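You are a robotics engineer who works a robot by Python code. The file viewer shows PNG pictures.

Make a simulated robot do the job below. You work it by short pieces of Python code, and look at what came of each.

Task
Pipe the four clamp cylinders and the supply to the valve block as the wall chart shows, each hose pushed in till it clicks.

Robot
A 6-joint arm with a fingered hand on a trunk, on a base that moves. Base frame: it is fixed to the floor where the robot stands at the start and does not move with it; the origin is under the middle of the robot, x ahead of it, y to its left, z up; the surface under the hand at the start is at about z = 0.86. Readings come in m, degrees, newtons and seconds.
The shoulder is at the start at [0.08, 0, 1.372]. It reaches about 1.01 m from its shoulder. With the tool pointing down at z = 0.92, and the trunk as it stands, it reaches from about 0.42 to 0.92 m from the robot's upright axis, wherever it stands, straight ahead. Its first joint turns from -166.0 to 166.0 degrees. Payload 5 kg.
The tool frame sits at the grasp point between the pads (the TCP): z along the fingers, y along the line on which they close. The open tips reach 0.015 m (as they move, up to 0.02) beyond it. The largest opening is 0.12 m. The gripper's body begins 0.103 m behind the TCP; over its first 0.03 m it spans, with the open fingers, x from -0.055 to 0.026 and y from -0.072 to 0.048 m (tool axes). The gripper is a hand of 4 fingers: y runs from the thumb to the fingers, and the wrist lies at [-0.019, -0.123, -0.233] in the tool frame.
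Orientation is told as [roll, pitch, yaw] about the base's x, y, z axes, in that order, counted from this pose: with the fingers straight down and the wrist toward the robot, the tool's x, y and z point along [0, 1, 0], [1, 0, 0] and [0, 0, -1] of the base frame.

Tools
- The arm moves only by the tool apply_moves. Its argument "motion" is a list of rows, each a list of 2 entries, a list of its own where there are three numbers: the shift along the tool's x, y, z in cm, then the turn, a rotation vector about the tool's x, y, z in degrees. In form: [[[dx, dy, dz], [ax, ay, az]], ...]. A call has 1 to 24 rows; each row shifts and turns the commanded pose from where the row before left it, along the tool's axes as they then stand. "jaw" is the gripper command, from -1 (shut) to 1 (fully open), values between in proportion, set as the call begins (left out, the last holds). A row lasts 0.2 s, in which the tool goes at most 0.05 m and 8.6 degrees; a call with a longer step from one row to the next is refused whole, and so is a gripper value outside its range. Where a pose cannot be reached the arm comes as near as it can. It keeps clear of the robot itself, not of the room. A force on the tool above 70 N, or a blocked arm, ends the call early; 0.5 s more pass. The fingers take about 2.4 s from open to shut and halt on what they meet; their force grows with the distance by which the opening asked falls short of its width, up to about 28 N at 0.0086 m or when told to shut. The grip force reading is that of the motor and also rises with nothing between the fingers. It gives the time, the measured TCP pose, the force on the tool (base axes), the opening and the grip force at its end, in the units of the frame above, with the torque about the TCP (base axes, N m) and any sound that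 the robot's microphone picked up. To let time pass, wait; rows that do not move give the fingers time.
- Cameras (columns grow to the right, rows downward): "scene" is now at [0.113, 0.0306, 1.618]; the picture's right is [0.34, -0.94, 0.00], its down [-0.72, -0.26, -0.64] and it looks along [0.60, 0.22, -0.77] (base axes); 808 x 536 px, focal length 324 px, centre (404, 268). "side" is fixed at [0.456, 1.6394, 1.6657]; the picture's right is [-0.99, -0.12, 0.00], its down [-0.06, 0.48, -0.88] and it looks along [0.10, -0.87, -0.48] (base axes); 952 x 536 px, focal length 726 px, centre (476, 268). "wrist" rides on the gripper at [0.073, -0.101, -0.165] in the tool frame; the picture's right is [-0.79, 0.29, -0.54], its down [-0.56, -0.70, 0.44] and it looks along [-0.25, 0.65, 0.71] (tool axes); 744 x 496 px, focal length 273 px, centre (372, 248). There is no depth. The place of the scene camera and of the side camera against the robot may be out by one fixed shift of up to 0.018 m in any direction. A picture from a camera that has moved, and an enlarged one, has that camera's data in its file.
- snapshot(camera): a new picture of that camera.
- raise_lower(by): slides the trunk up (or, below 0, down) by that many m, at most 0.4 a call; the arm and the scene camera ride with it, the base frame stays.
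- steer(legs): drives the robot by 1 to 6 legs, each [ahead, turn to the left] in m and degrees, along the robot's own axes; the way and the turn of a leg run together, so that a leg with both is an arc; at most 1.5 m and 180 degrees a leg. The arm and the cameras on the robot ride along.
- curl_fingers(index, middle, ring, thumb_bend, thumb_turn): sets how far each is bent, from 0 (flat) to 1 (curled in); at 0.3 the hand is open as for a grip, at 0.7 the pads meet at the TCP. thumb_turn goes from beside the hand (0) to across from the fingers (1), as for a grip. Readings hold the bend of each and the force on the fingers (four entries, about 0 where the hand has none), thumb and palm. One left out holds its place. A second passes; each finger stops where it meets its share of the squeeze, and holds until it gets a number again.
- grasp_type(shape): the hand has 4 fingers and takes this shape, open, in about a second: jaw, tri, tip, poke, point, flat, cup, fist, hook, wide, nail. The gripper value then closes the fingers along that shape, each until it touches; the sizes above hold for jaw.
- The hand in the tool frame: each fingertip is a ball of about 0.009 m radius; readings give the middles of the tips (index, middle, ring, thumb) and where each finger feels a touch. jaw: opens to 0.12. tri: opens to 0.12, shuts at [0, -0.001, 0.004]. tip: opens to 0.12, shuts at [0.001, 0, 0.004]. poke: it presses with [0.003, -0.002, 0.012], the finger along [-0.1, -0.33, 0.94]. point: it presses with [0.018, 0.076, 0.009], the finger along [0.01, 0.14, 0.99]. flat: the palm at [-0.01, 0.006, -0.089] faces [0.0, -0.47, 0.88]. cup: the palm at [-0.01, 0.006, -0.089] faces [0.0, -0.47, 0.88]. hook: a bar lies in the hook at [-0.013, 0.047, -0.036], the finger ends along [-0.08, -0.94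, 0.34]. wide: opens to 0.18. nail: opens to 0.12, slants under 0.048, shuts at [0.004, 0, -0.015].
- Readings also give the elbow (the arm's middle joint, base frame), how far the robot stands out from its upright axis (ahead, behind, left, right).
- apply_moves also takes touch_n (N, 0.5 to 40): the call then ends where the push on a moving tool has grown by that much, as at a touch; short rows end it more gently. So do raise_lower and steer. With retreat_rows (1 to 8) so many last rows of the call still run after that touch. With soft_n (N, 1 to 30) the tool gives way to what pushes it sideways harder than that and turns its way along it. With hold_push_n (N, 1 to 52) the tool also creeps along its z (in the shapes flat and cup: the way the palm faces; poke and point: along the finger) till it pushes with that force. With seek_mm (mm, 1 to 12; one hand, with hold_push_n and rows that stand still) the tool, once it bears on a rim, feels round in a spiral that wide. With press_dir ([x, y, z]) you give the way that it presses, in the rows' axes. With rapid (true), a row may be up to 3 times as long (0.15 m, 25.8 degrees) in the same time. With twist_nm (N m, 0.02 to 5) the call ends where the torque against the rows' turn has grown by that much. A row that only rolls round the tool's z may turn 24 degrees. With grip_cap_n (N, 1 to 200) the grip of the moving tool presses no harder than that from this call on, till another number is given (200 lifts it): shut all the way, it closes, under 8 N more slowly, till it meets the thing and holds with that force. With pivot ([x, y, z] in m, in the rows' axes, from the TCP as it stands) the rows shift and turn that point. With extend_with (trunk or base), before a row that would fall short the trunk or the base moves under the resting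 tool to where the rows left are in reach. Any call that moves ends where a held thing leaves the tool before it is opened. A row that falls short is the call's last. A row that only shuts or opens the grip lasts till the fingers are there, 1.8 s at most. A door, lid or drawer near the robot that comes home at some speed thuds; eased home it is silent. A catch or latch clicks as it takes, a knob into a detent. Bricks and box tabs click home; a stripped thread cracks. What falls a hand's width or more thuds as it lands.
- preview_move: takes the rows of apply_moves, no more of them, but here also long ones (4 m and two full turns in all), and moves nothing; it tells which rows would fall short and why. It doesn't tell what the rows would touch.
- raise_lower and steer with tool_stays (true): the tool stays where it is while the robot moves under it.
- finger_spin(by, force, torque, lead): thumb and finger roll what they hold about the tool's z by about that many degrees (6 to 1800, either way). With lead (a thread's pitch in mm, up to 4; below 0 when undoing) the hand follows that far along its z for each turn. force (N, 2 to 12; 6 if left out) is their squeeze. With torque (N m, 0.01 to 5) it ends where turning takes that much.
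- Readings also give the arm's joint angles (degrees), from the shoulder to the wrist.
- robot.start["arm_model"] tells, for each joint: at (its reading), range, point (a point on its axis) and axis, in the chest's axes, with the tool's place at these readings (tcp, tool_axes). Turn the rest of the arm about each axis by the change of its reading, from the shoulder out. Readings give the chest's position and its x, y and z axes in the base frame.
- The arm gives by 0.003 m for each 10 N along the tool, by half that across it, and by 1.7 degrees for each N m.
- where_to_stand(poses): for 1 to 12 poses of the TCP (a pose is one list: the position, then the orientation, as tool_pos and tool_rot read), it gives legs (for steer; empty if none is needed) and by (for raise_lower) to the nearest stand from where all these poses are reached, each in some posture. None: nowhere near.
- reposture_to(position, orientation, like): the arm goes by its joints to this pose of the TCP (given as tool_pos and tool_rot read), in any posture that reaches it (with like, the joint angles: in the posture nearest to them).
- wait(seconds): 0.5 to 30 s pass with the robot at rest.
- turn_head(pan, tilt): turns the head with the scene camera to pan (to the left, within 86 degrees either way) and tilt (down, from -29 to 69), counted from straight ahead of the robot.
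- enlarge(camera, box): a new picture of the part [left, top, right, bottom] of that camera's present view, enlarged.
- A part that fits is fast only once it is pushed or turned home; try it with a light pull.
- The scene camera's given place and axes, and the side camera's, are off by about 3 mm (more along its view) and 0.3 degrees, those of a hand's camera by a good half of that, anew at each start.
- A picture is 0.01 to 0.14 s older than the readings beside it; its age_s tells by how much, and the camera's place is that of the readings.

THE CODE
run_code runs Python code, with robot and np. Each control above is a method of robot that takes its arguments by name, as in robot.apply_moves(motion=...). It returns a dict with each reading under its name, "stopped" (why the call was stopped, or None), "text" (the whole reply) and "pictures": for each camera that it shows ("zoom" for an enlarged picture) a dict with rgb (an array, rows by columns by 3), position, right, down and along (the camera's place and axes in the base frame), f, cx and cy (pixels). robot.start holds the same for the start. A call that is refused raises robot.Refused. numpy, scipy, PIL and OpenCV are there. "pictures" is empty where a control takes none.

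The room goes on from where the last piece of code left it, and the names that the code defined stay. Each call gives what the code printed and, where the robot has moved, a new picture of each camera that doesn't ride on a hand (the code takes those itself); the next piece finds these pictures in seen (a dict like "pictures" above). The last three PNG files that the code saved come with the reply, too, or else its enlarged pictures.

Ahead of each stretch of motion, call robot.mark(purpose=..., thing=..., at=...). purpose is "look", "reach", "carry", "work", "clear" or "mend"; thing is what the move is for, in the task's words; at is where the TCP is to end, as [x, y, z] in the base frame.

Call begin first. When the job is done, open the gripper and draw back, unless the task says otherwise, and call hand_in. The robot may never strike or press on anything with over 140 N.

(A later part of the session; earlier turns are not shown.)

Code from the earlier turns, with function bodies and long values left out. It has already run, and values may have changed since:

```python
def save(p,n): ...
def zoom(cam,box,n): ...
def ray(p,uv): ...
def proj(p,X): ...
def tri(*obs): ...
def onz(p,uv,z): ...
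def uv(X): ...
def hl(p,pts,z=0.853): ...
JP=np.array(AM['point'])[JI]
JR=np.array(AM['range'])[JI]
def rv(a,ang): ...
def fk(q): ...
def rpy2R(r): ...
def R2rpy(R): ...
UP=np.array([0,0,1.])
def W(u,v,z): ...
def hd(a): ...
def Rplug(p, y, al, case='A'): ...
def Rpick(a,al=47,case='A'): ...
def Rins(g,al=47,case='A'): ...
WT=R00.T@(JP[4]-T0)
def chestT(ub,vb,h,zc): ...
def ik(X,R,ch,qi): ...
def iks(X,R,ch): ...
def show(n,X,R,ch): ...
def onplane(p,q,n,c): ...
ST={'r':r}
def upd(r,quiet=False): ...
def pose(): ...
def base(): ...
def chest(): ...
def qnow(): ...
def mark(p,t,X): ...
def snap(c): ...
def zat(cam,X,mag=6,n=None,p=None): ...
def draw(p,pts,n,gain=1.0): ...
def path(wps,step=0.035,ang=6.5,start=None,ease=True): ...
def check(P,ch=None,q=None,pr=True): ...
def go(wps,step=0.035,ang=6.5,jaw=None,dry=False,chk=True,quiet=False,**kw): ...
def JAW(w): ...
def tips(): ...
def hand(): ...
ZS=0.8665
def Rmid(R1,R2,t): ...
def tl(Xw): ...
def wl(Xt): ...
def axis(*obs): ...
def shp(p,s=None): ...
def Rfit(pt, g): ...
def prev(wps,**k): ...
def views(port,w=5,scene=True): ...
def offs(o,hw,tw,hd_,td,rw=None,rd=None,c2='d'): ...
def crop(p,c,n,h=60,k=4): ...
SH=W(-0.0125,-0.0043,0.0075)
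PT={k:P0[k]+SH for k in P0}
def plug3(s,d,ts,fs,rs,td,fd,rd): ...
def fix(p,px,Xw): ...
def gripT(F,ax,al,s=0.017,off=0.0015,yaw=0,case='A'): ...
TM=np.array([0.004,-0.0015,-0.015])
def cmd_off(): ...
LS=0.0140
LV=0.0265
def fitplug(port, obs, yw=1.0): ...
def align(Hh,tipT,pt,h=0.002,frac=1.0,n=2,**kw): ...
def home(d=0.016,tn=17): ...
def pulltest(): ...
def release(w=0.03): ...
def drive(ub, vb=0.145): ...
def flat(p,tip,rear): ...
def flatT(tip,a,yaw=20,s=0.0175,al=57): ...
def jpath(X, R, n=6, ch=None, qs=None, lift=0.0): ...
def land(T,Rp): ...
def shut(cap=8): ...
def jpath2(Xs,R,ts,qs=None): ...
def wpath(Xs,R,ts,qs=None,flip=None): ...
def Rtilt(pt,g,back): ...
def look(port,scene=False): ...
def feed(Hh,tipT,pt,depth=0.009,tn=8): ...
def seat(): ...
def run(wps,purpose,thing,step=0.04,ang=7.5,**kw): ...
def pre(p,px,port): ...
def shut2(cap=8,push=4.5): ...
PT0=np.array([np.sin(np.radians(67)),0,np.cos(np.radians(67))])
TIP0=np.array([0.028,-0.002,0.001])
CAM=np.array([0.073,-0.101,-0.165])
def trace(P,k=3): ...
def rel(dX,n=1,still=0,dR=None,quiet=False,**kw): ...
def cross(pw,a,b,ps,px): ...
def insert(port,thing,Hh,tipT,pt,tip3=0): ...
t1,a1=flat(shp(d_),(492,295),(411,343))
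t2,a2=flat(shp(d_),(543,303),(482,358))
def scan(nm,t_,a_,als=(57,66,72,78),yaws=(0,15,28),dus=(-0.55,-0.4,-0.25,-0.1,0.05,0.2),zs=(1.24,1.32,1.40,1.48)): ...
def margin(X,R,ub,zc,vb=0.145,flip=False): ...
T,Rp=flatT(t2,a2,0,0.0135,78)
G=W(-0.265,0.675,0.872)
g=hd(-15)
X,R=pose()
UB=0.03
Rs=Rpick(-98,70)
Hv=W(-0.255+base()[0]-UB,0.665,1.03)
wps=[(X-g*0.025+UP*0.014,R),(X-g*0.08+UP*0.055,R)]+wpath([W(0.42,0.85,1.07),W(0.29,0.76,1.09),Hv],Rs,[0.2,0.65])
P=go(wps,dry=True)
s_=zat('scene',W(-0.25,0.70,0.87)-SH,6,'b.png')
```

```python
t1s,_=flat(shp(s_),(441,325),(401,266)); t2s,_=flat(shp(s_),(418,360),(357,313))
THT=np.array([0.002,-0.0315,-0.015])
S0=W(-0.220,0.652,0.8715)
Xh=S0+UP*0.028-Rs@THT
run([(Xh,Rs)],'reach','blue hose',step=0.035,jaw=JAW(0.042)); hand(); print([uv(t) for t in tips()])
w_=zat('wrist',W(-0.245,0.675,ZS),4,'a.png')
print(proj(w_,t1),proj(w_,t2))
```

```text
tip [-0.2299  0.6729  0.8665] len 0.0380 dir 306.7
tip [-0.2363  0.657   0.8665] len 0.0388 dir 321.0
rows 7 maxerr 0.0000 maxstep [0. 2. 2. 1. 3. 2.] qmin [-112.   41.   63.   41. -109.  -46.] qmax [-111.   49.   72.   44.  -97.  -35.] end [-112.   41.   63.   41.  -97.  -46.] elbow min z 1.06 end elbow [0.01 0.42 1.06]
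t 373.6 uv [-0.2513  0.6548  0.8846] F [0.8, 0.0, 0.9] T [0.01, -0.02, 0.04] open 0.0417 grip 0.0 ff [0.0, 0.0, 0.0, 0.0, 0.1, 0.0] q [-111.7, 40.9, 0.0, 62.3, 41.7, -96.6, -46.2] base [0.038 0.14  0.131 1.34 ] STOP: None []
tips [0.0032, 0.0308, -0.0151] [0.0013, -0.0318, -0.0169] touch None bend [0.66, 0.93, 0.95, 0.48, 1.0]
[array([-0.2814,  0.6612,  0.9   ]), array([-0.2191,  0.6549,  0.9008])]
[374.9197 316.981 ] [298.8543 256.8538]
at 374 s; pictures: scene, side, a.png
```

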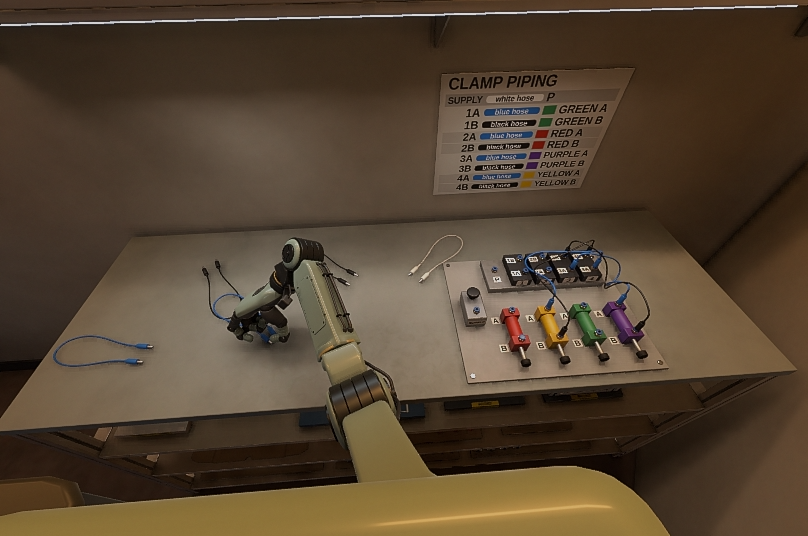

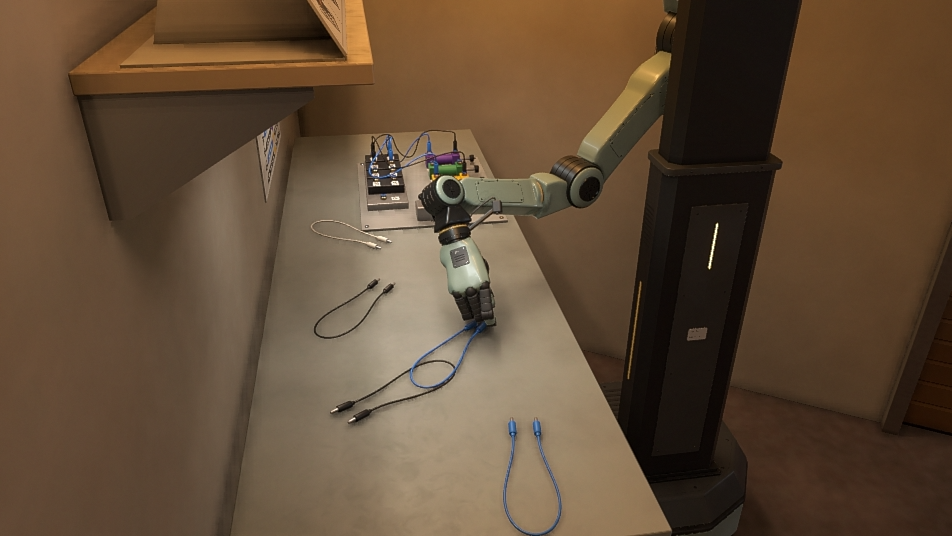

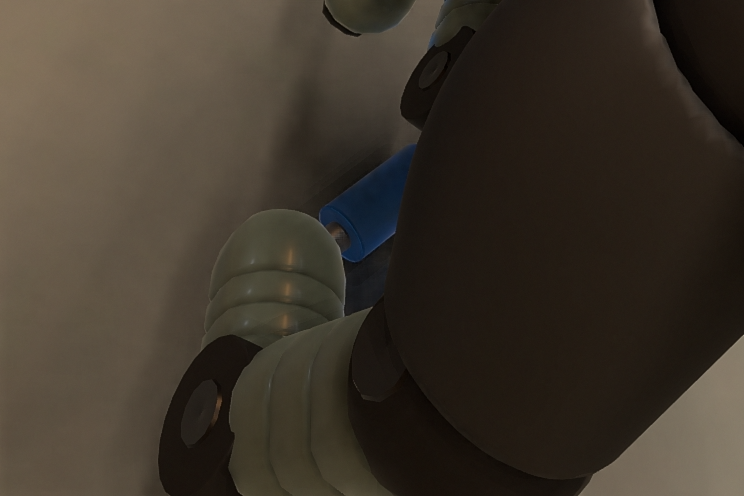

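```python
F2=onz(w_,(341,234),ZS); print('front',uv(F2),'expected',uv(t2s-hd(-40)*LS))
b=F2-(t2s-hd(-40)*LS); b[2]=0; b*=0.7
THT=np.array([0.0013,-0.0318,-0.0169]); zt=0.8725
pts=[((-0.2215,0.653,0.881),-98),((-0.2235,0.655,zt),-98),((-0.2365,0.6695,zt),-98),((-0.247,0.668,zt),-100),((-0.260,0.659,zt),-103),((-0.275,0.650,zt),-106),((-0.288,0.644,zt),-108)]
wps=[]
for p_,h_ in pts:
    R_=Rpick(h_,78); wps.append((W(*p_)+b-R_@THT,R_))
run(wps,'work','blue hose: turn its front plug clear',step=0.009,ang=4,touch_n=5); hand(); print([uv(t) for t in tips()])
w_=zat('wrist',W(-0.285,0.665,ZS),3,'a.png'); s_=zat('scene',W(-0.28,0.68,0.87)-SH,6,'b.png'); d_=zat('side',W(-0.28,0.68,0.87)-SH,6,'c.png')
```

```text
front [-0.2465  0.6684  0.8665] expected [-0.247   0.666   0.8665]
rows 14 maxerr 0.0000 maxstep [1. 2. 3. 2. 2. 2.] qmin [-119.   37.   61.   32.  -96.  -51.] qmax [-112.   41.   68.   42.  -82.  -37.] end [-119.   37.   67.   32.  -82.  -37.] elbow min z 1.04 end elbow [-0.02  0.38  1.04]
t 378.3 uv [-0.318   0.6523  0.856 ] F [0.4, -0.1, -0.1] T [0.0, 0.01, 0.04] open 0.0417 grip 0.1 ff [0.0, 0.0, 0.0, 0.1, 0.0, 0.0] q [-119.5, 36.7, 0.0, 67.3, 32.0, -82.6, -36.8] base [0.038 0.14  0.131 1.34 ] STOP: None []
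tips [0.0032, 0.0308, -0.0151] [0.0013, -0.0318, -0.0169] touch None bend [0.66, 0.93, 0.95, 0.48, 1.0]
[array([-0.3475,  0.6616,  0.8713]), array([-0.2872,  0.6446,  0.873 ])]
at 378 s; pictures: scene, side, a.png, b.png, c.png
```

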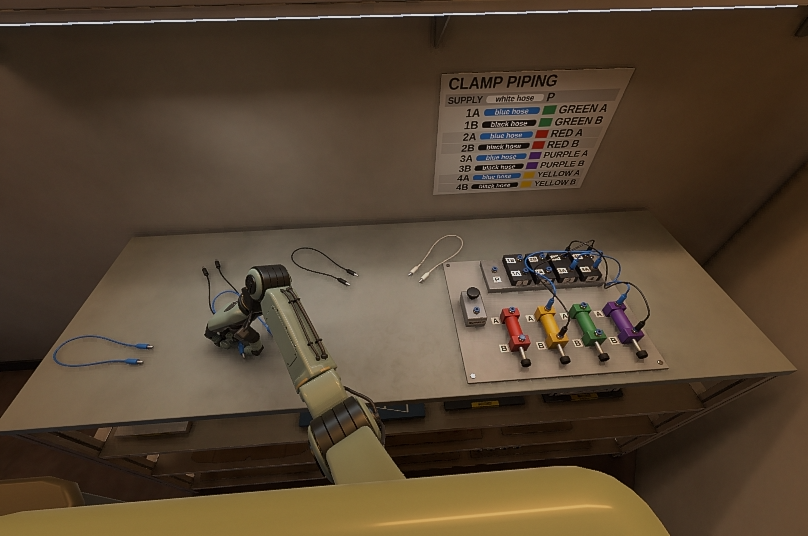

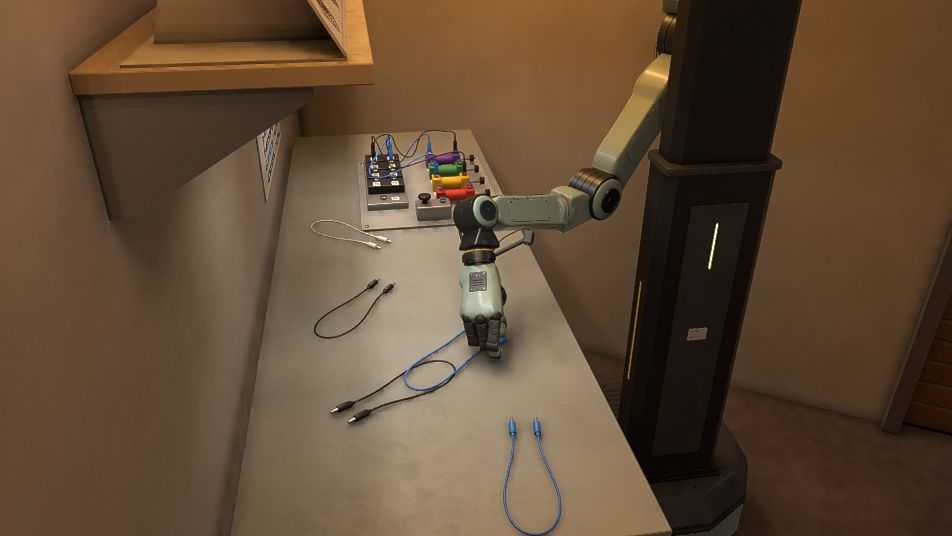

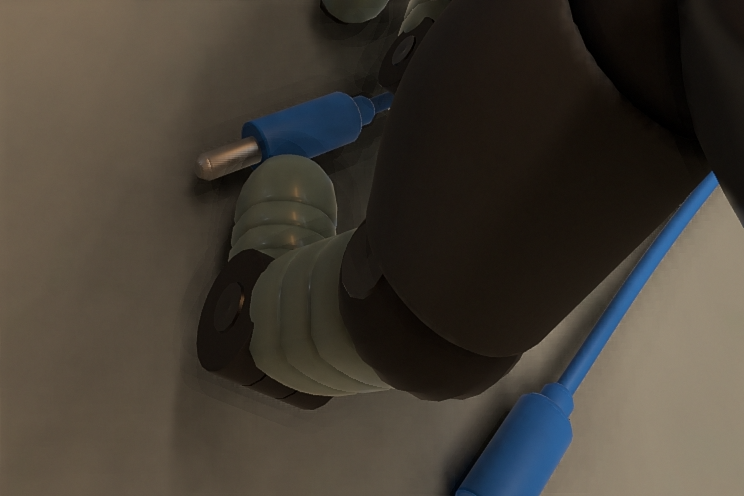

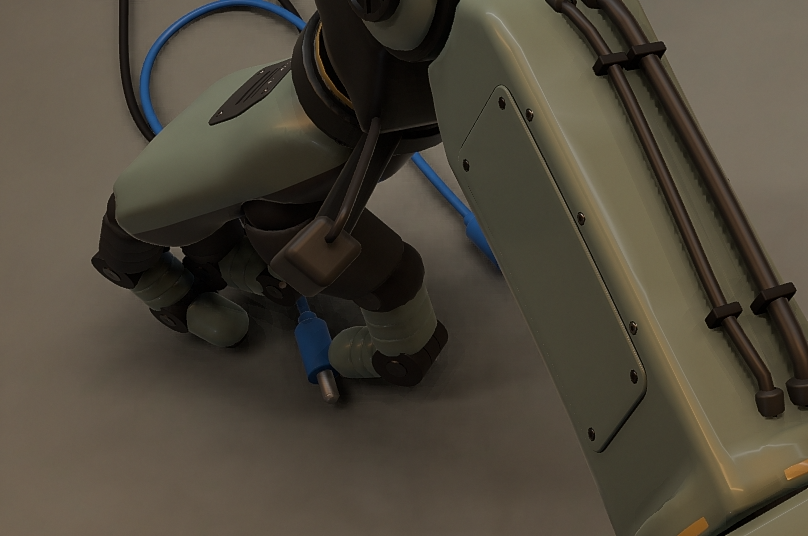

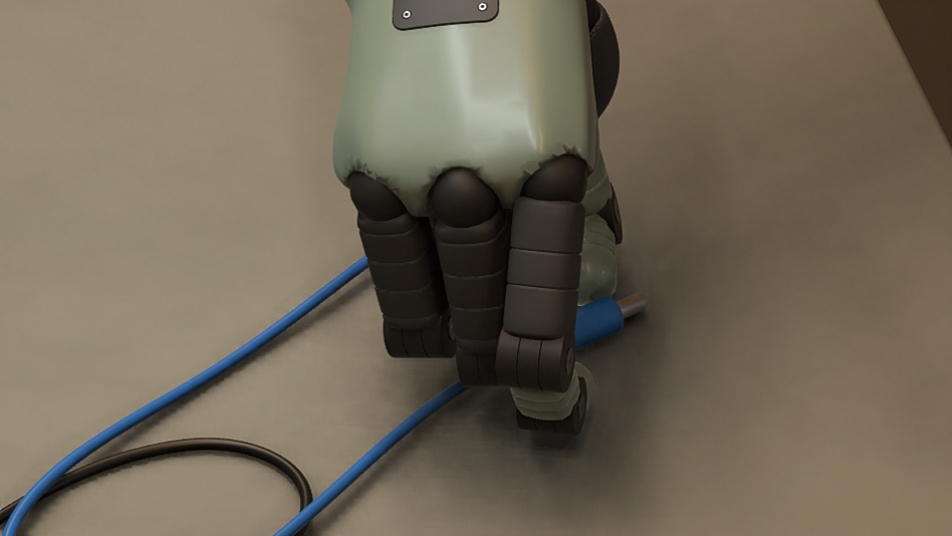

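```python
tp,a=flat(w_,(198,169),(353,112)); a-=360; flat(shp(s_),(332,398),(310,323))
print('hose',[uv(onz(shp(d_),px,0.863)).round(3) for px in [(460,385),(400,430),(330,490)]])
ch=chest()
for yaw in (0,-10,-20):
    for al in (60,65):
        T,Rp=flatT(tp,a,yaw,0.0135,al); show('yaw%d al%d'%(yaw,al),T,Rp,ch); print('   knuckles',uv(T+Rp@np.array([-0.0434,0.028,-0.033])),uv(T+Rp@np.array([-0.021,0.028,-0.03])))
```

```text
tip [-0.2971  0.6251  0.8665] len 0.0410 dir 297.4
tip [-0.2971  0.623   0.8665] len 0.0395 dir 296.9
hose [array([-0.334,  0.694,  0.863]), array([-0.355,  0.717,  0.863]), array([-0.382,  0.743,  0.863])]
yaw0 al60 wrist [-0.26  0.82  1.05] dist 0.829 []
   knuckles [-0.3591  0.6804  0.8631] [-0.3494  0.6618  0.8717]
yaw0 al65 wrist [-0.25  0.81  1.06] dist 0.810 []
   knuckles [-0.3593  0.6808  0.8675] [-0.3494  0.6617  0.8742]
yaw-10 al60 wrist [-0.23  0.81  1.05] dist 0.807 []
   knuckles [-0.353   0.6884  0.8631] [-0.3467  0.6685  0.8717]
yaw-10 al65 wrist [-0.23  0.79  1.06] dist 0.788 []
   knuckles [-0.3531  0.6889  0.8675] [-0.3467  0.6684  0.8742]
yaw-20 al60 wrist [-0.21  0.79  1.05] dist 0.782 []
   knuckles [-0.3456  0.6954  0.8631] [-0.3428  0.6746  0.8717]
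yaw-20 al65 wrist [-0.2   0.78  1.06] dist 0.764 []
   knuckles [-0.3456  0.6959  0.8675] [-0.3428  0.6745  0.8742]
at 378 s; pictures: none, as the robot has not moved
```

```python
T,Rp=flatT(tp,a,-22,0.0135,73); show('T',T,Rp,chest())
mark('reach','blue hose',T)
go([(T+UP*0.002,Rp)],step=0.008,ang=5,jaw=JAW(0.028))
dn=(pose()[1].T@-UP).round(4).tolist()
rel([0,0,0],1,still=2,hold_push_n=3,press_dir=dn); hand(); print([uv(t) for t in tips()])
w_=zat('wrist',tp-hd(a)*0.015,4,'a.png')
```

```text
T wrist [-0.2   0.75  1.07] dist 0.731 [([-118, 51, 39, 40, -89, -63], [-0.04, 0.45, 1.11]), ([-118, 51, 39, -140, 89, 117], [-0.04, 0.45, 1.11])]
rows 7 maxerr 0.0000 maxstep [0. 3. 6. 2. 2. 5.] qmin [-119.   37.   39.   32.  -89.  -62.] qmax [-118.   51.   67.   40.  -83.  -37.] end [-118.   51.   39.   40.  -89.  -62.] elbow min z 1.04 end elbow [-0.04  0.45  1.11]
t 380.1 uv [-0.3117  0.6494  0.8574] F [0.4, -1.1, -0.4] T [0.01, -0.03, -0.01] open 0.0284 grip 0.1 ff [0.0, 0.0, 0.0, 0.1, 0.1, 0.0] q [-117.7, 51.2, 0.0, 38.5, 40.4, -89.2, -62.0] base [0.038 0.14  0.131 1.34 ] STOP: None []
t 381.2 uv [-0.312   0.6493  0.8537] F [0.0, -0.1, 1.8] T [0.06, 0.02, 0.03] open 0.0285 grip 0.1 ff [1.5, 0.1, 0.0, 0.1, 0.5, 0.0] q [-117.7, 51.3, 0.0, 37.7, 40.4, -88.6, -62.4] base [0.038 0.14  0.131 1.34 ] STOP: None []
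tips [0.0041, 0.0237, -0.0147] [0.0032, -0.0246, -0.017] touch [[-0.0022, 0.0165, -0.0071], None, None, [-0.0026, -0.0253, -0.0066]] bend [0.71, 0.93, 0.95, 0.48, 1.0]
[array([-0.3357,  0.6478,  0.869 ]), array([-0.2877,  0.6534,  0.8709])]
at 381 s; pictures: scene, side, a.png
```

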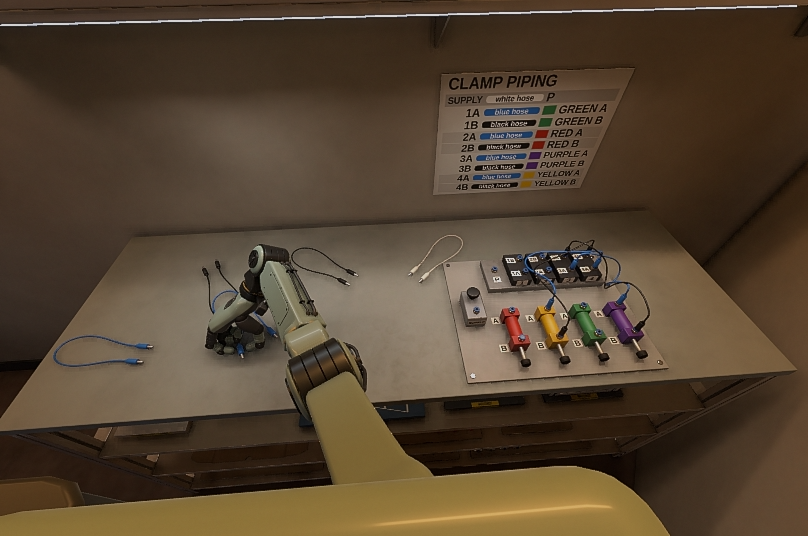

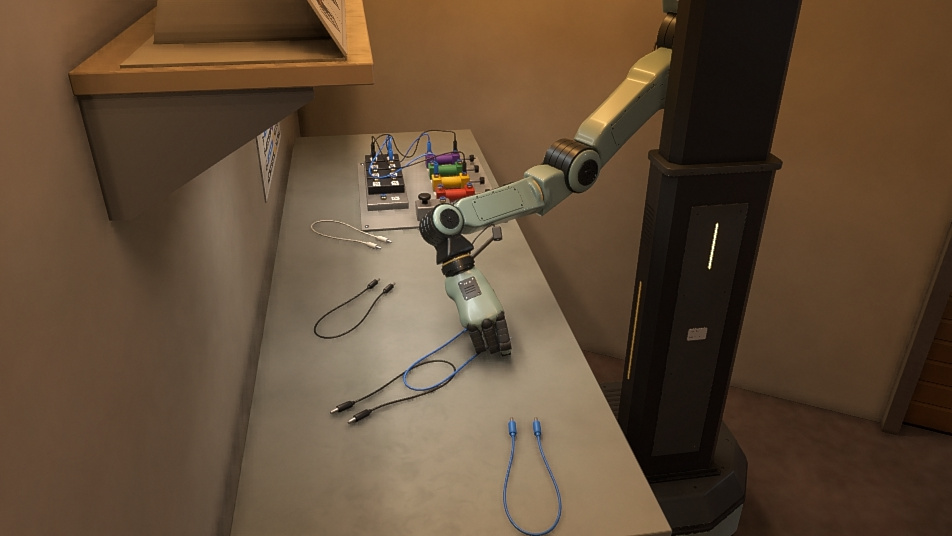

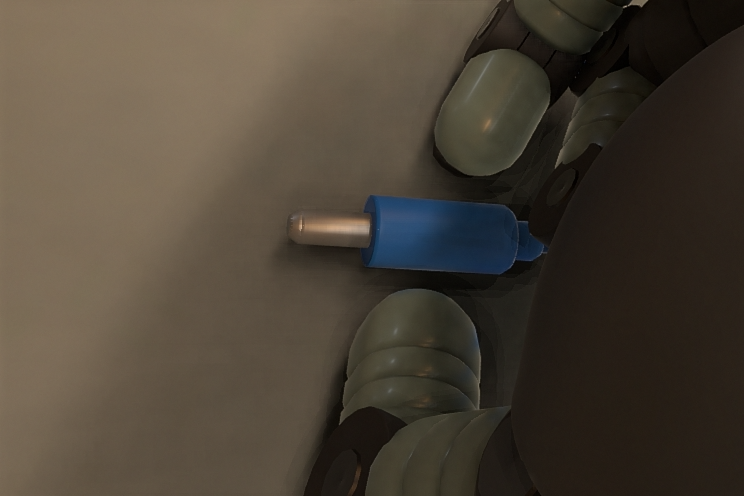

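```python
dn=(pose()[1].T@-UP).round(4).tolist()
rel([0,0,0],1,jaw=JAW(0.007),grip_cap_n=3,hold_push_n=3,press_dir=dn,quiet=True); hand()
rel([0,0,0],1,still=2,hold_push_n=3,press_dir=dn); hand()
w_=zat('wrist',tp-hd(a)*0.015,4,'b.png'); print([uv(t) for t in tips()])
```

```text
tips [0.0049, 0.012, -0.0146] [0.003, -0.0182, -0.0183] touch [[0.002, 0.0054, -0.0155], None, None, [0.0004, -0.0111, -0.0086]] bend [0.74, 0.97, 0.98, 0.48, 1.0]
t 383.8 uv [-0.3128  0.6497  0.8526] F [1.0, -0.5, 4.1] T [-0.05, -0.03, 0.03] open 0.0078 grip 2.4 ff [2.1, 0.0, 0.1, 0.1, 4.0, 0.0] q [-117.8, 51.4, 0.0, 37.5, 40.3, -88.4, -62.4] base [0.038 0.14  0.131 1.34 ] STOP: None []
tips [0.0051, 0.0114, -0.0156] [0.0034, -0.0176, -0.0172] touch [[0.0028, 0.0044, -0.0143], None, None, [0.0024, -0.0088, -0.0086]] bend [0.75, 0.97, 0.98, 0.48, 1.0]
[array([-0.3242,  0.6485,  0.869 ]), array([-0.2955,  0.6531,  0.87  ])]
at 384 s; pictures: scene, side, b.png
```

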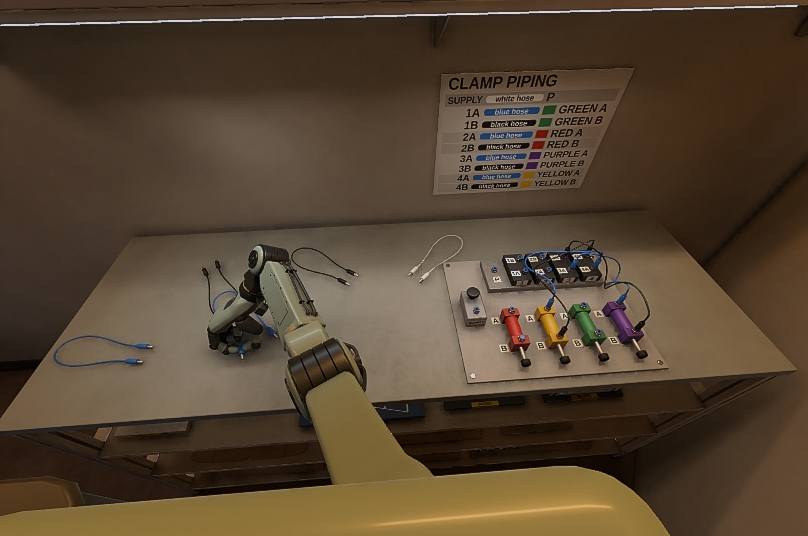

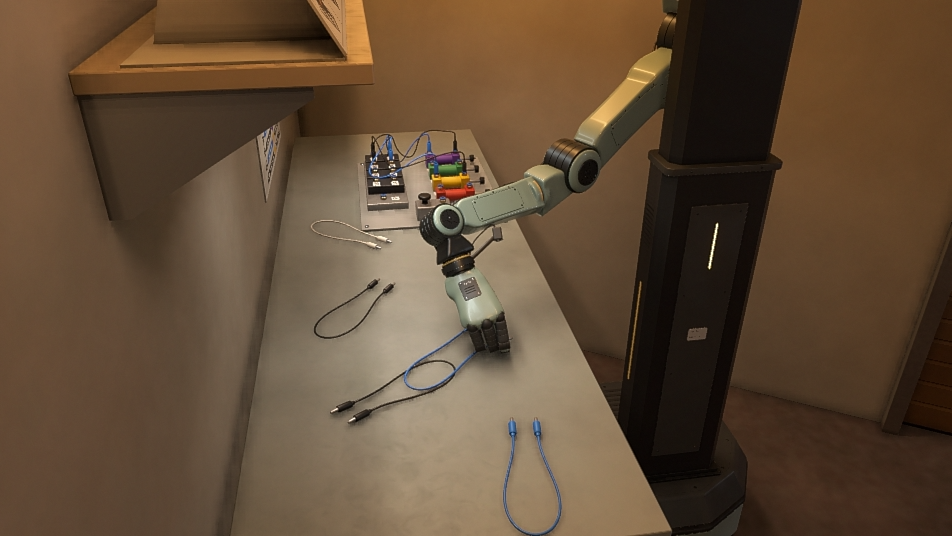

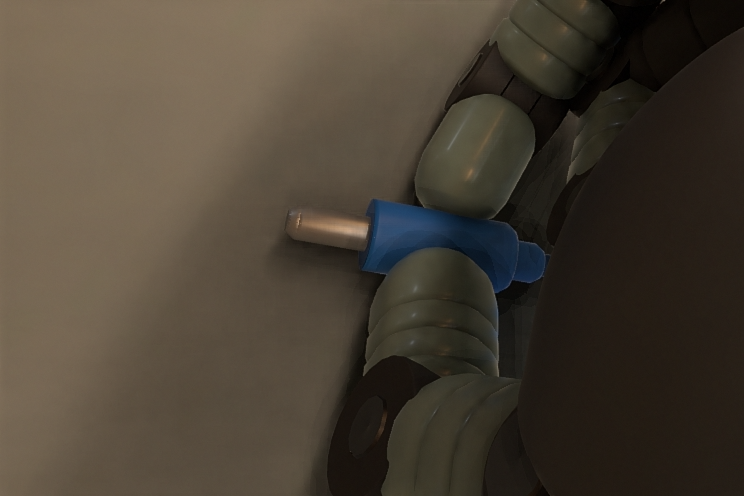

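```python
X,R=pose(); G0=X+R@TM
wps=[]
for dG,h_,al in ((W(0.003,-0.015,0.002),-88,72),(W(0.008,-0.035,0.002),-94,66),(W(0.012,-0.055,0.002),-99,61)):
    R_=Rpick(h_,al); wps.append((G0+dG-R_@TM,R_))
run(wps,'carry','blue hose to RED A',step=0.012,ang=4,grip_cap_n=5,jaw=-1.0); hand(); print([uv(t) for t in tips()])
w_=zat('wrist',pose()[0]+pose()[1]@np.array([0.01,0,-0.005]),5,'a.png')
s_=zat('scene',pose()[0]-SH,6,'b.png')
```

```text
rows 8 maxerr 0.0000 maxstep [0. 3. 5. 1. 1. 4.] qmin [-118.   38.   37.   40.  -93.  -63.] qmax [-117.   52.   60.   46.  -88.  -40.] end [-117.   38.   60.   46.  -93.  -40.] elbow min z 1.04 end elbow [-0.01  0.4   1.04]
t 385.7 uv [-0.3017  0.5932  0.8549] F [1.3, -0.2, 2.0] T [-0.02, 0.02, 0.02] open 0.0069 grip 2.4 ff [3.1, 0.1, 0.0, 0.0, 4.7, 0.0] q [-116.8, 38.1, 0.0, 59.6, 45.5, -93.4, -40.0] base [0.038 0.14  0.131 1.34 ] STOP: None []
tips [0.0042, 0.0104, -0.0146] [0.0033, -0.0158, -0.017] touch [[0.0031, 0.0048, -0.0138], None, None, [0.001, -0.0098, -0.0114]] bend [0.75, 0.97, 0.99, 0.48, 1.0]
[array([-0.3116,  0.5981,  0.8697]), array([-0.2854,  0.596 ,  0.8714])]
at 386 s; pictures: scene, side, a.png, b.png
```

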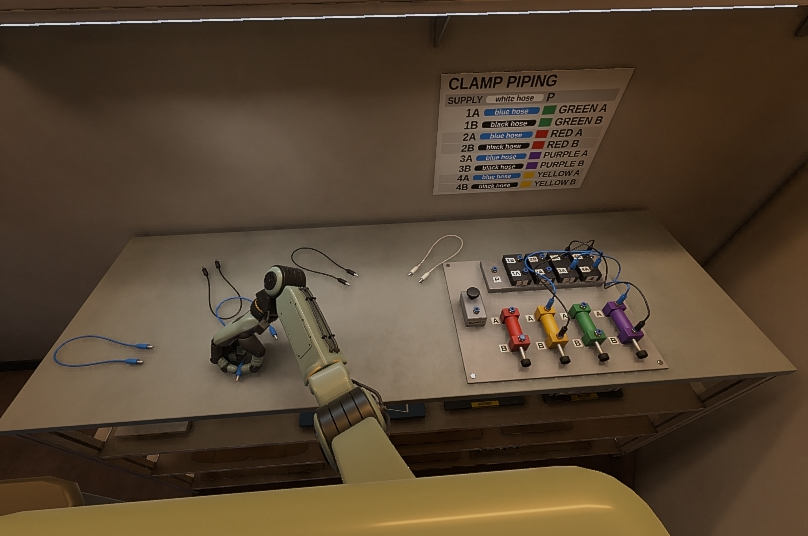

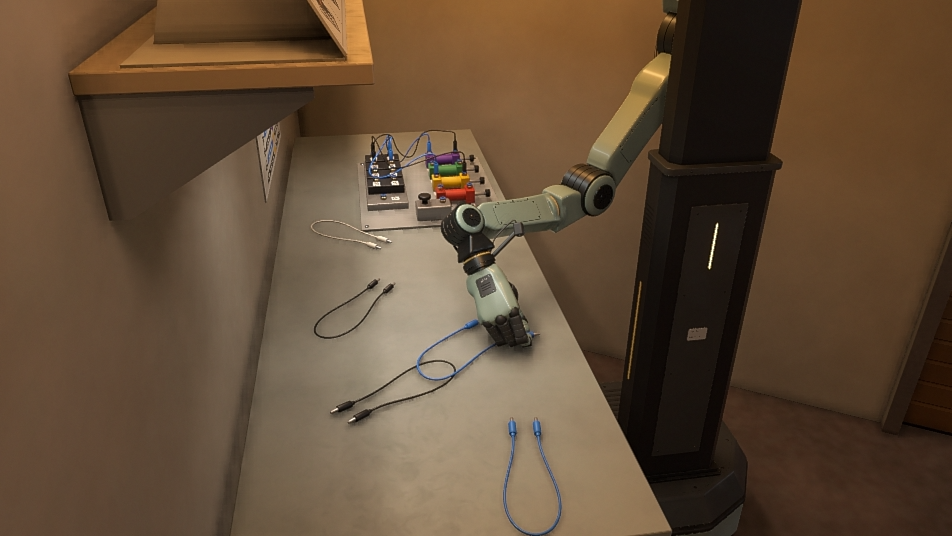

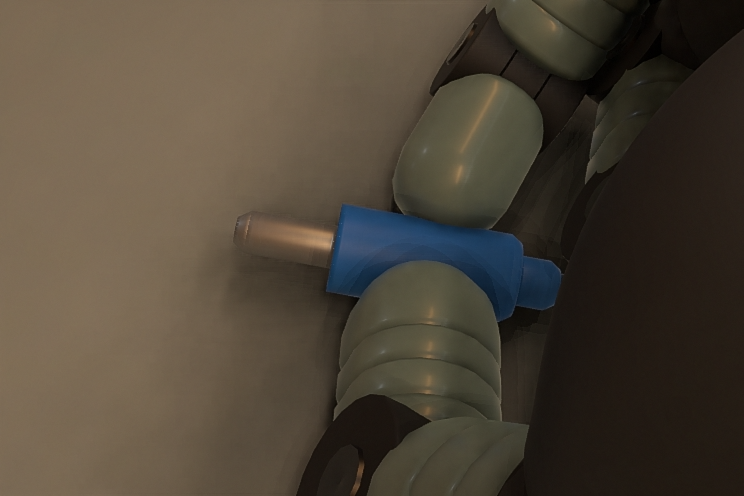

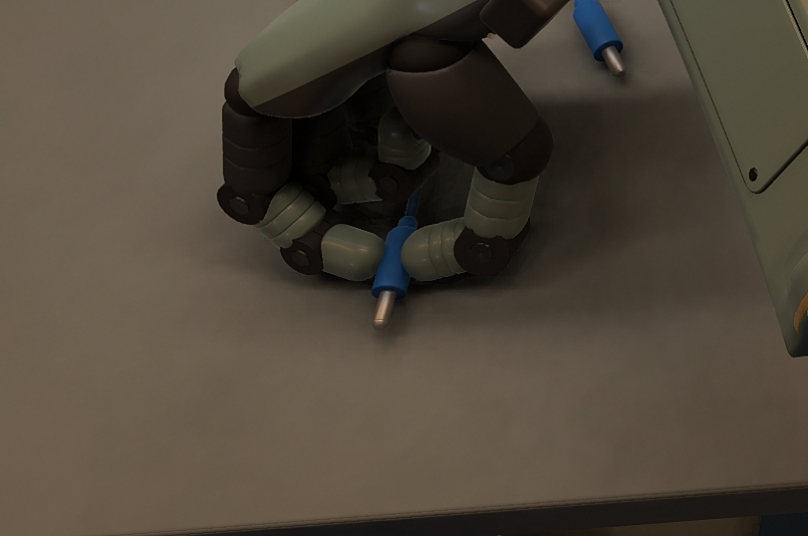

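```python
X,R=pose(); f=np.array(ST['r']['fingertips'])
Ti=X+R@f[0]
# tie the scene picture to the index tip, seen at (352,252)
sf=fix(s_,(362,253),Ti)
_,tipT,pt=fitplug(None,[(w_,0,None,{0:(236,231),LS:(337,249),LS+LV+0.005:(558,288)}),(sf,0,None,{0:(381,324),LS:(390,291),LS+LV+0.005:(409,222)})])
d_=zat('side',X-SH,6,'a.png'); print(uv(R@pt))
```

```text
tipT [ 0.0281 -0.0085 -0.002 ] alpha 69.0 skew -12.9 sd [0.2 0.2 0.3 0.6 0.4] chi 10.9 grip from front 0.0143 off 0.0042
[ 0.0718 -0.9886  0.1323]
at 386 s; pictures: a.png
```

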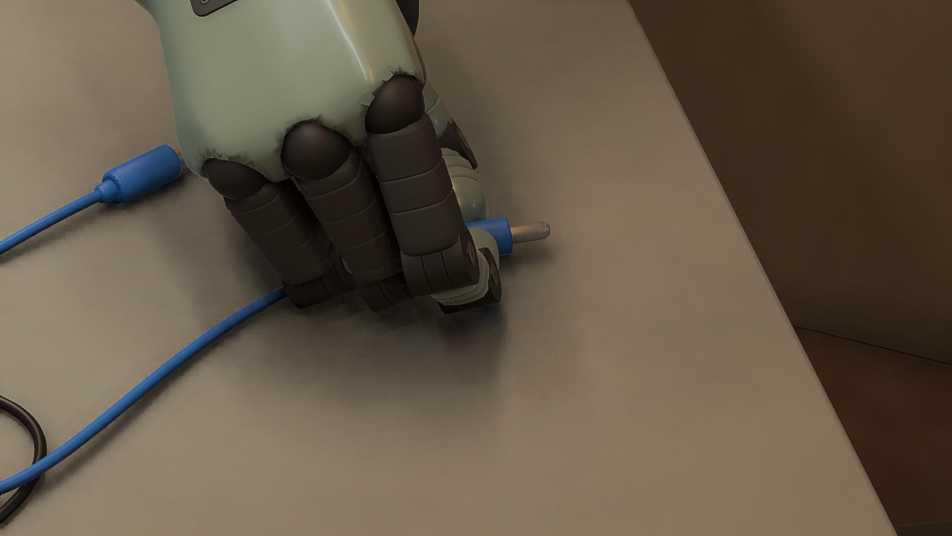

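```python
Ri=Rfit(PT0,80); Xi=PT['RA']+UP*0.024-Ri@TIP0
X,R=pose()
Xs=[W(-0.26,0.61,0.99),W(-0.13,0.64,1.08),W(0.04,0.66,1.11),W(0.20,0.665,1.11),W(0.33,0.675,1.08),Xi+UP*0.035,Xi]
wps=[(X+UP*0.03,R)]+wpath(Xs,Ri,[0.08,0.3,0.55,0.8,0.96,1.0])
P=go(wps,step=0.035,ang=7,dry=True); trace(P,4)
mark('carry','blue hose to RED A',Xi)
rel(UP*0.003,1,still=1,jaw=-1.0,grip_cap_n=200); hand()
run(wps,'carry','blue hose to RED A',step=0.03,ang=7); hand()
o=look('RA')
```

```text
to [ -44.   16.  101.   67.  -86. -136.]
rows 30 maxerr 0.0000 maxstep [ 5.  3. 10.  2.  2.  6.] qmin [-117.   11.   59.   45.  -97. -136.] qmax [-44.  38. 135.  67. -86. -37.] end [ -44.   16.  101.   67.  -86. -136.] elbow min z 0.95 end elbow [0.22 0.25 0.96]
[-0.302  0.593  0.855] wrist [-0.161  0.702  1.05 ] cam [-0.2    0.593  1.035] plug [-0.15 -0.98  0.1 ]
[-0.293  0.597  0.934] wrist [-0.131  0.659  1.133] cam [-0.172  0.556  1.097] plug [-0.15 -0.98 -0.12]
[-0.246  0.614  1.007] wrist [-0.052  0.592  1.186] cam [-0.102  0.513  1.115] plug [-0.19 -0.84 -0.51]
[-0.128  0.64   1.081] wrist [0.071 0.535 1.22 ] cam [0.016 0.498 1.123] plug [-0.24 -0.51 -0.83]
[0.006 0.657 1.108] wrist [0.173 0.488 1.224] cam [0.128 0.49  1.116] plug [-0.18 -0.19 -0.96]
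[0.144 0.663 1.11 ] wrist [0.267 0.45  1.205] cam [0.243 0.482 1.095] plug [-0.02  0.05 -1.  ]
[0.287 0.669 1.097] wrist [0.371 0.433 1.181] cam [0.366 0.479 1.074] plug [ 0.12  0.16 -0.98]
[0.369 0.694 1.006] wrist [0.448 0.463 1.106] cam [0.438 0.499 0.996] plug [ 0.06  0.06 -1.  ]
[0.369 0.694 0.968] wrist [0.454 0.469 1.077] cam [0.437 0.499 0.965] plug [ 0.  0. -1.]
t 386.6 uv [-0.3014  0.5913  0.8581] F [0.9, -0.2, -0.7] T [0.01, -0.03, 0.04] open 0.004 grip 12.5 ff [11.0, 0.0, 0.0, 0.1, 10.7, 0.0] q [-116.7, 38.2, 0.0, 59.9, 45.6, -93.8, -39.8] base [0.038 0.14  0.131 1.34 ] STOP: None []
tips [0.0056, 0.0089, -0.0145] [0.0047, -0.0152, -0.0171] touch [[0.0054, 0.0038, -0.0129], None, None, [0.0058, -0.0082, -0.0116]] bend [0.75, 1.0, 1.0, 0.48, 1.0]
rows 34 maxerr 0.0000 maxstep [4. 3. 9. 2. 2. 5.] qmin [-117.   11.   60.   46.  -97. -136.] qmax [-44.  38. 135.  67. -86. -37.] end [ -44.   16.  101.   67.  -86. -136.] elbow min z 0.95 end elbow [0.22 0.25 0.96]
t 394.5 uv [0.3702 0.6934 0.9658] F [-1.2, -0.3, 0.5] T [-0.01, -0.01, -0.02] open 0.0034 grip 12.8 ff [11.9, 0.1, 0.1, 0.0, 10.9, 0.0] q [-44.1, 15.6, 0.0, 101.0, 67.1, -85.7, -135.8] base [0.038 0.14  0.131 1.34 ] STOP: None []
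tips [0.0066, 0.0088, -0.0133] [0.0038, -0.0136, -0.0167] touch [[0.0046, 0.003, -0.0121], None, None, [0.0048, -0.0076, -0.0119]] bend [0.75, 1.0, 1.0, 0.48, 1.0]
at 394 s; pictures: scene, side, a.png, b.png
```

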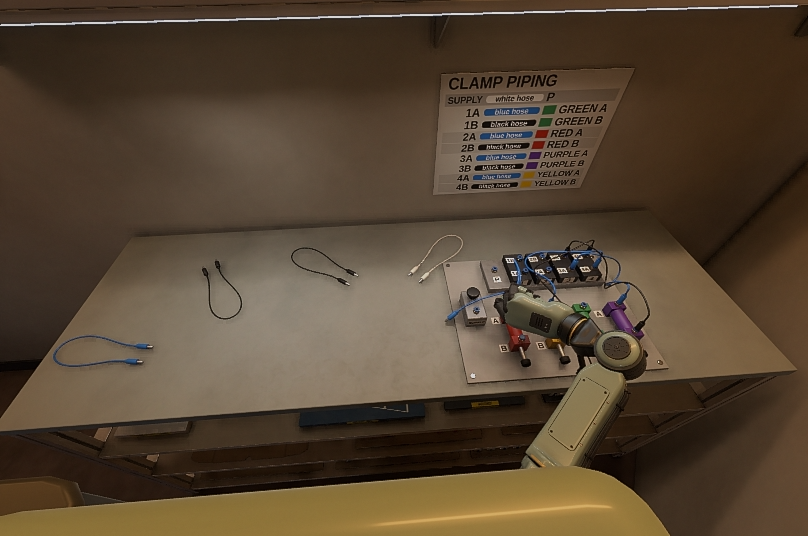

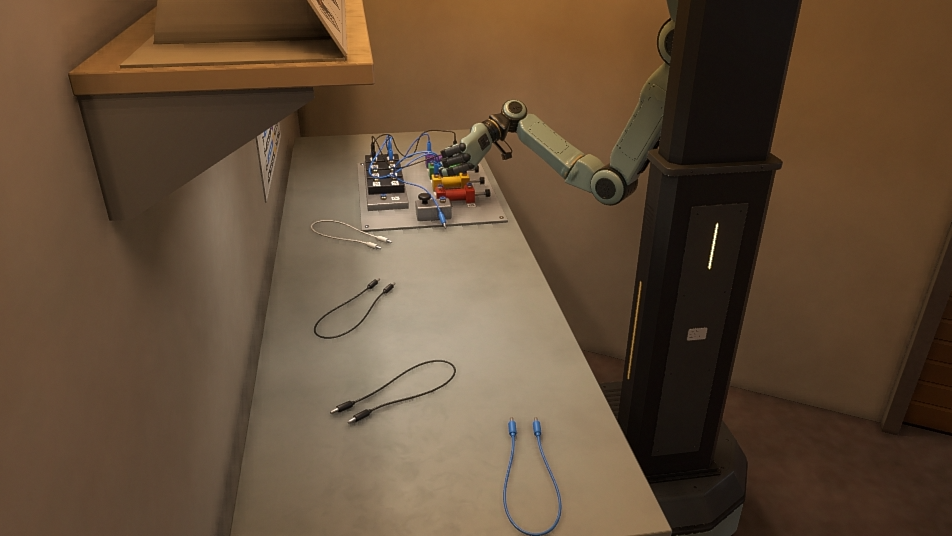

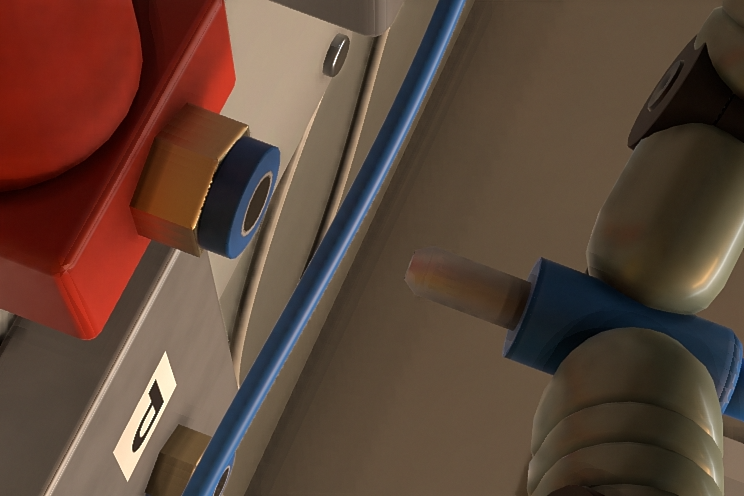

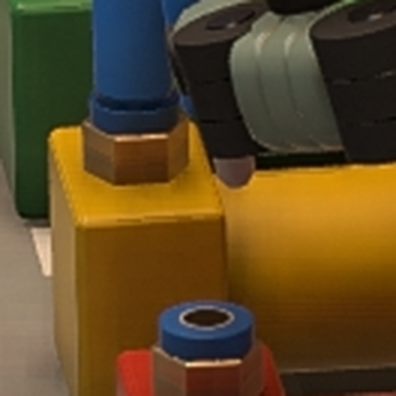

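```python
s_=zat('scene',W(0.33,0.73,0.92)-SH,5,'a.png'); d_=zat('side',W(0.30,0.73,0.92)-SH,6,'b.png')
w0=snap('wrist'); save(w0,'c.png')
```

```text
at 394 s; pictures: a.png, b.png, c.png
```

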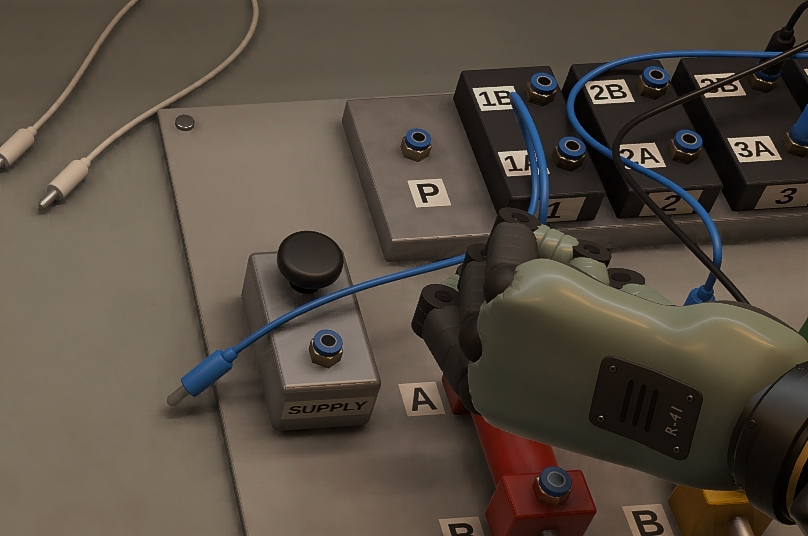

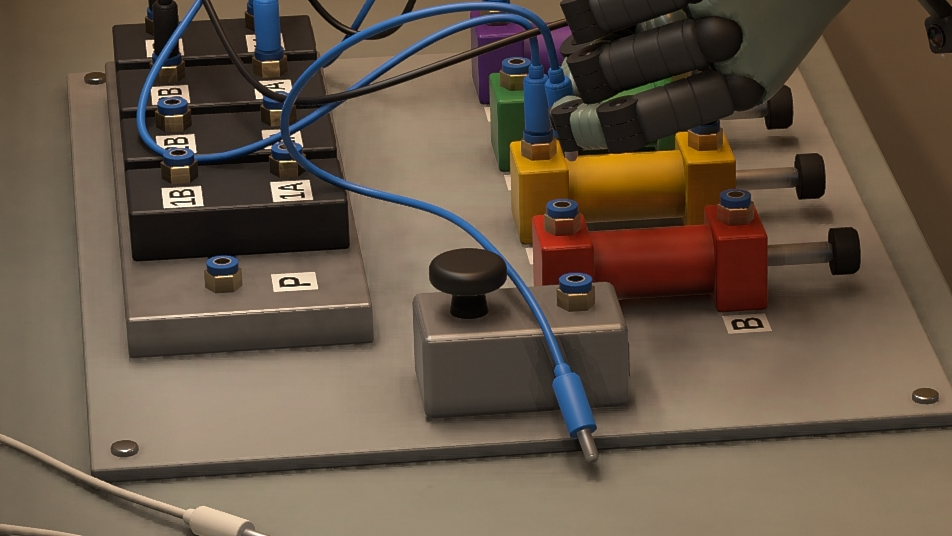

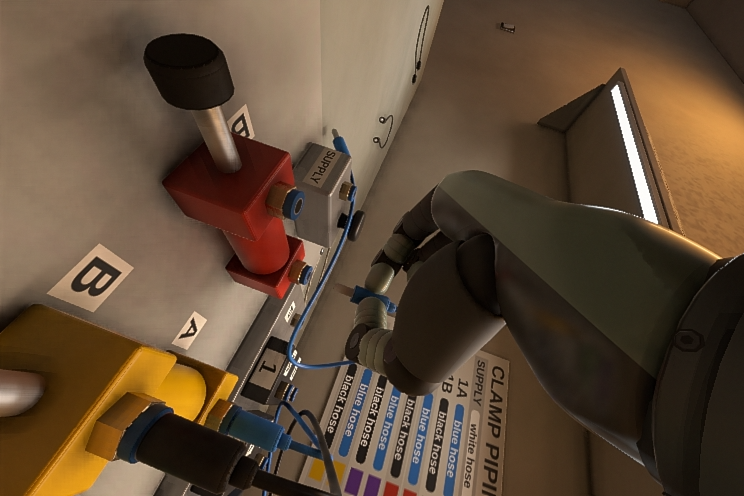

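```python
Hh,tipT,pt=fitplug('RA',[(o['w'],0,(258,202),{0:(408,271),LS:(524,308),LS+LV:(733,372)}),(o['d'],1,(207,317),{0:(236,185)})])
```

```text
tipT [ 0.0304 -0.0045 -0.0022] alpha 70.5 skew -5.8 sd [0.2 0.3 0.4 1.6 1. ] chi 3.1 grip from front 0.0141 off 0.0037
hole [0.3689 0.6839 0.9177] map diff [-0.0004 -0.0002 -0.0004] hole-tip [-0.0034  0.005  -0.021 ] axis [ 0.0882 -0.0787 -0.993 ]
at 394 s; pictures: none, as the robot has not moved
```

```python
align(Hh,tipT,pt,0.004,0.9,3); print('cam',uv(pose()[0]+pose()[1]@CAM))
o=look('RA')
```

```text
t 395.6 uv [0.3688 0.6961 0.9507] F [0.0, -0.2, -0.3] T [-0.02, -0.02, -0.03] open 0.0034 grip 12.9 ff [11.8, 0.0, 0.0, 0.0, 11.0, 0.0] q [-43.2, 14.3, 0.0, 96.3, 73.4, -82.4, -140.5] base [0.038 0.14  0.131 1.34 ] STOP: None []
cam [0.436  0.5017 0.9296]
at 396 s; pictures: scene, side, a.png, b.png
```

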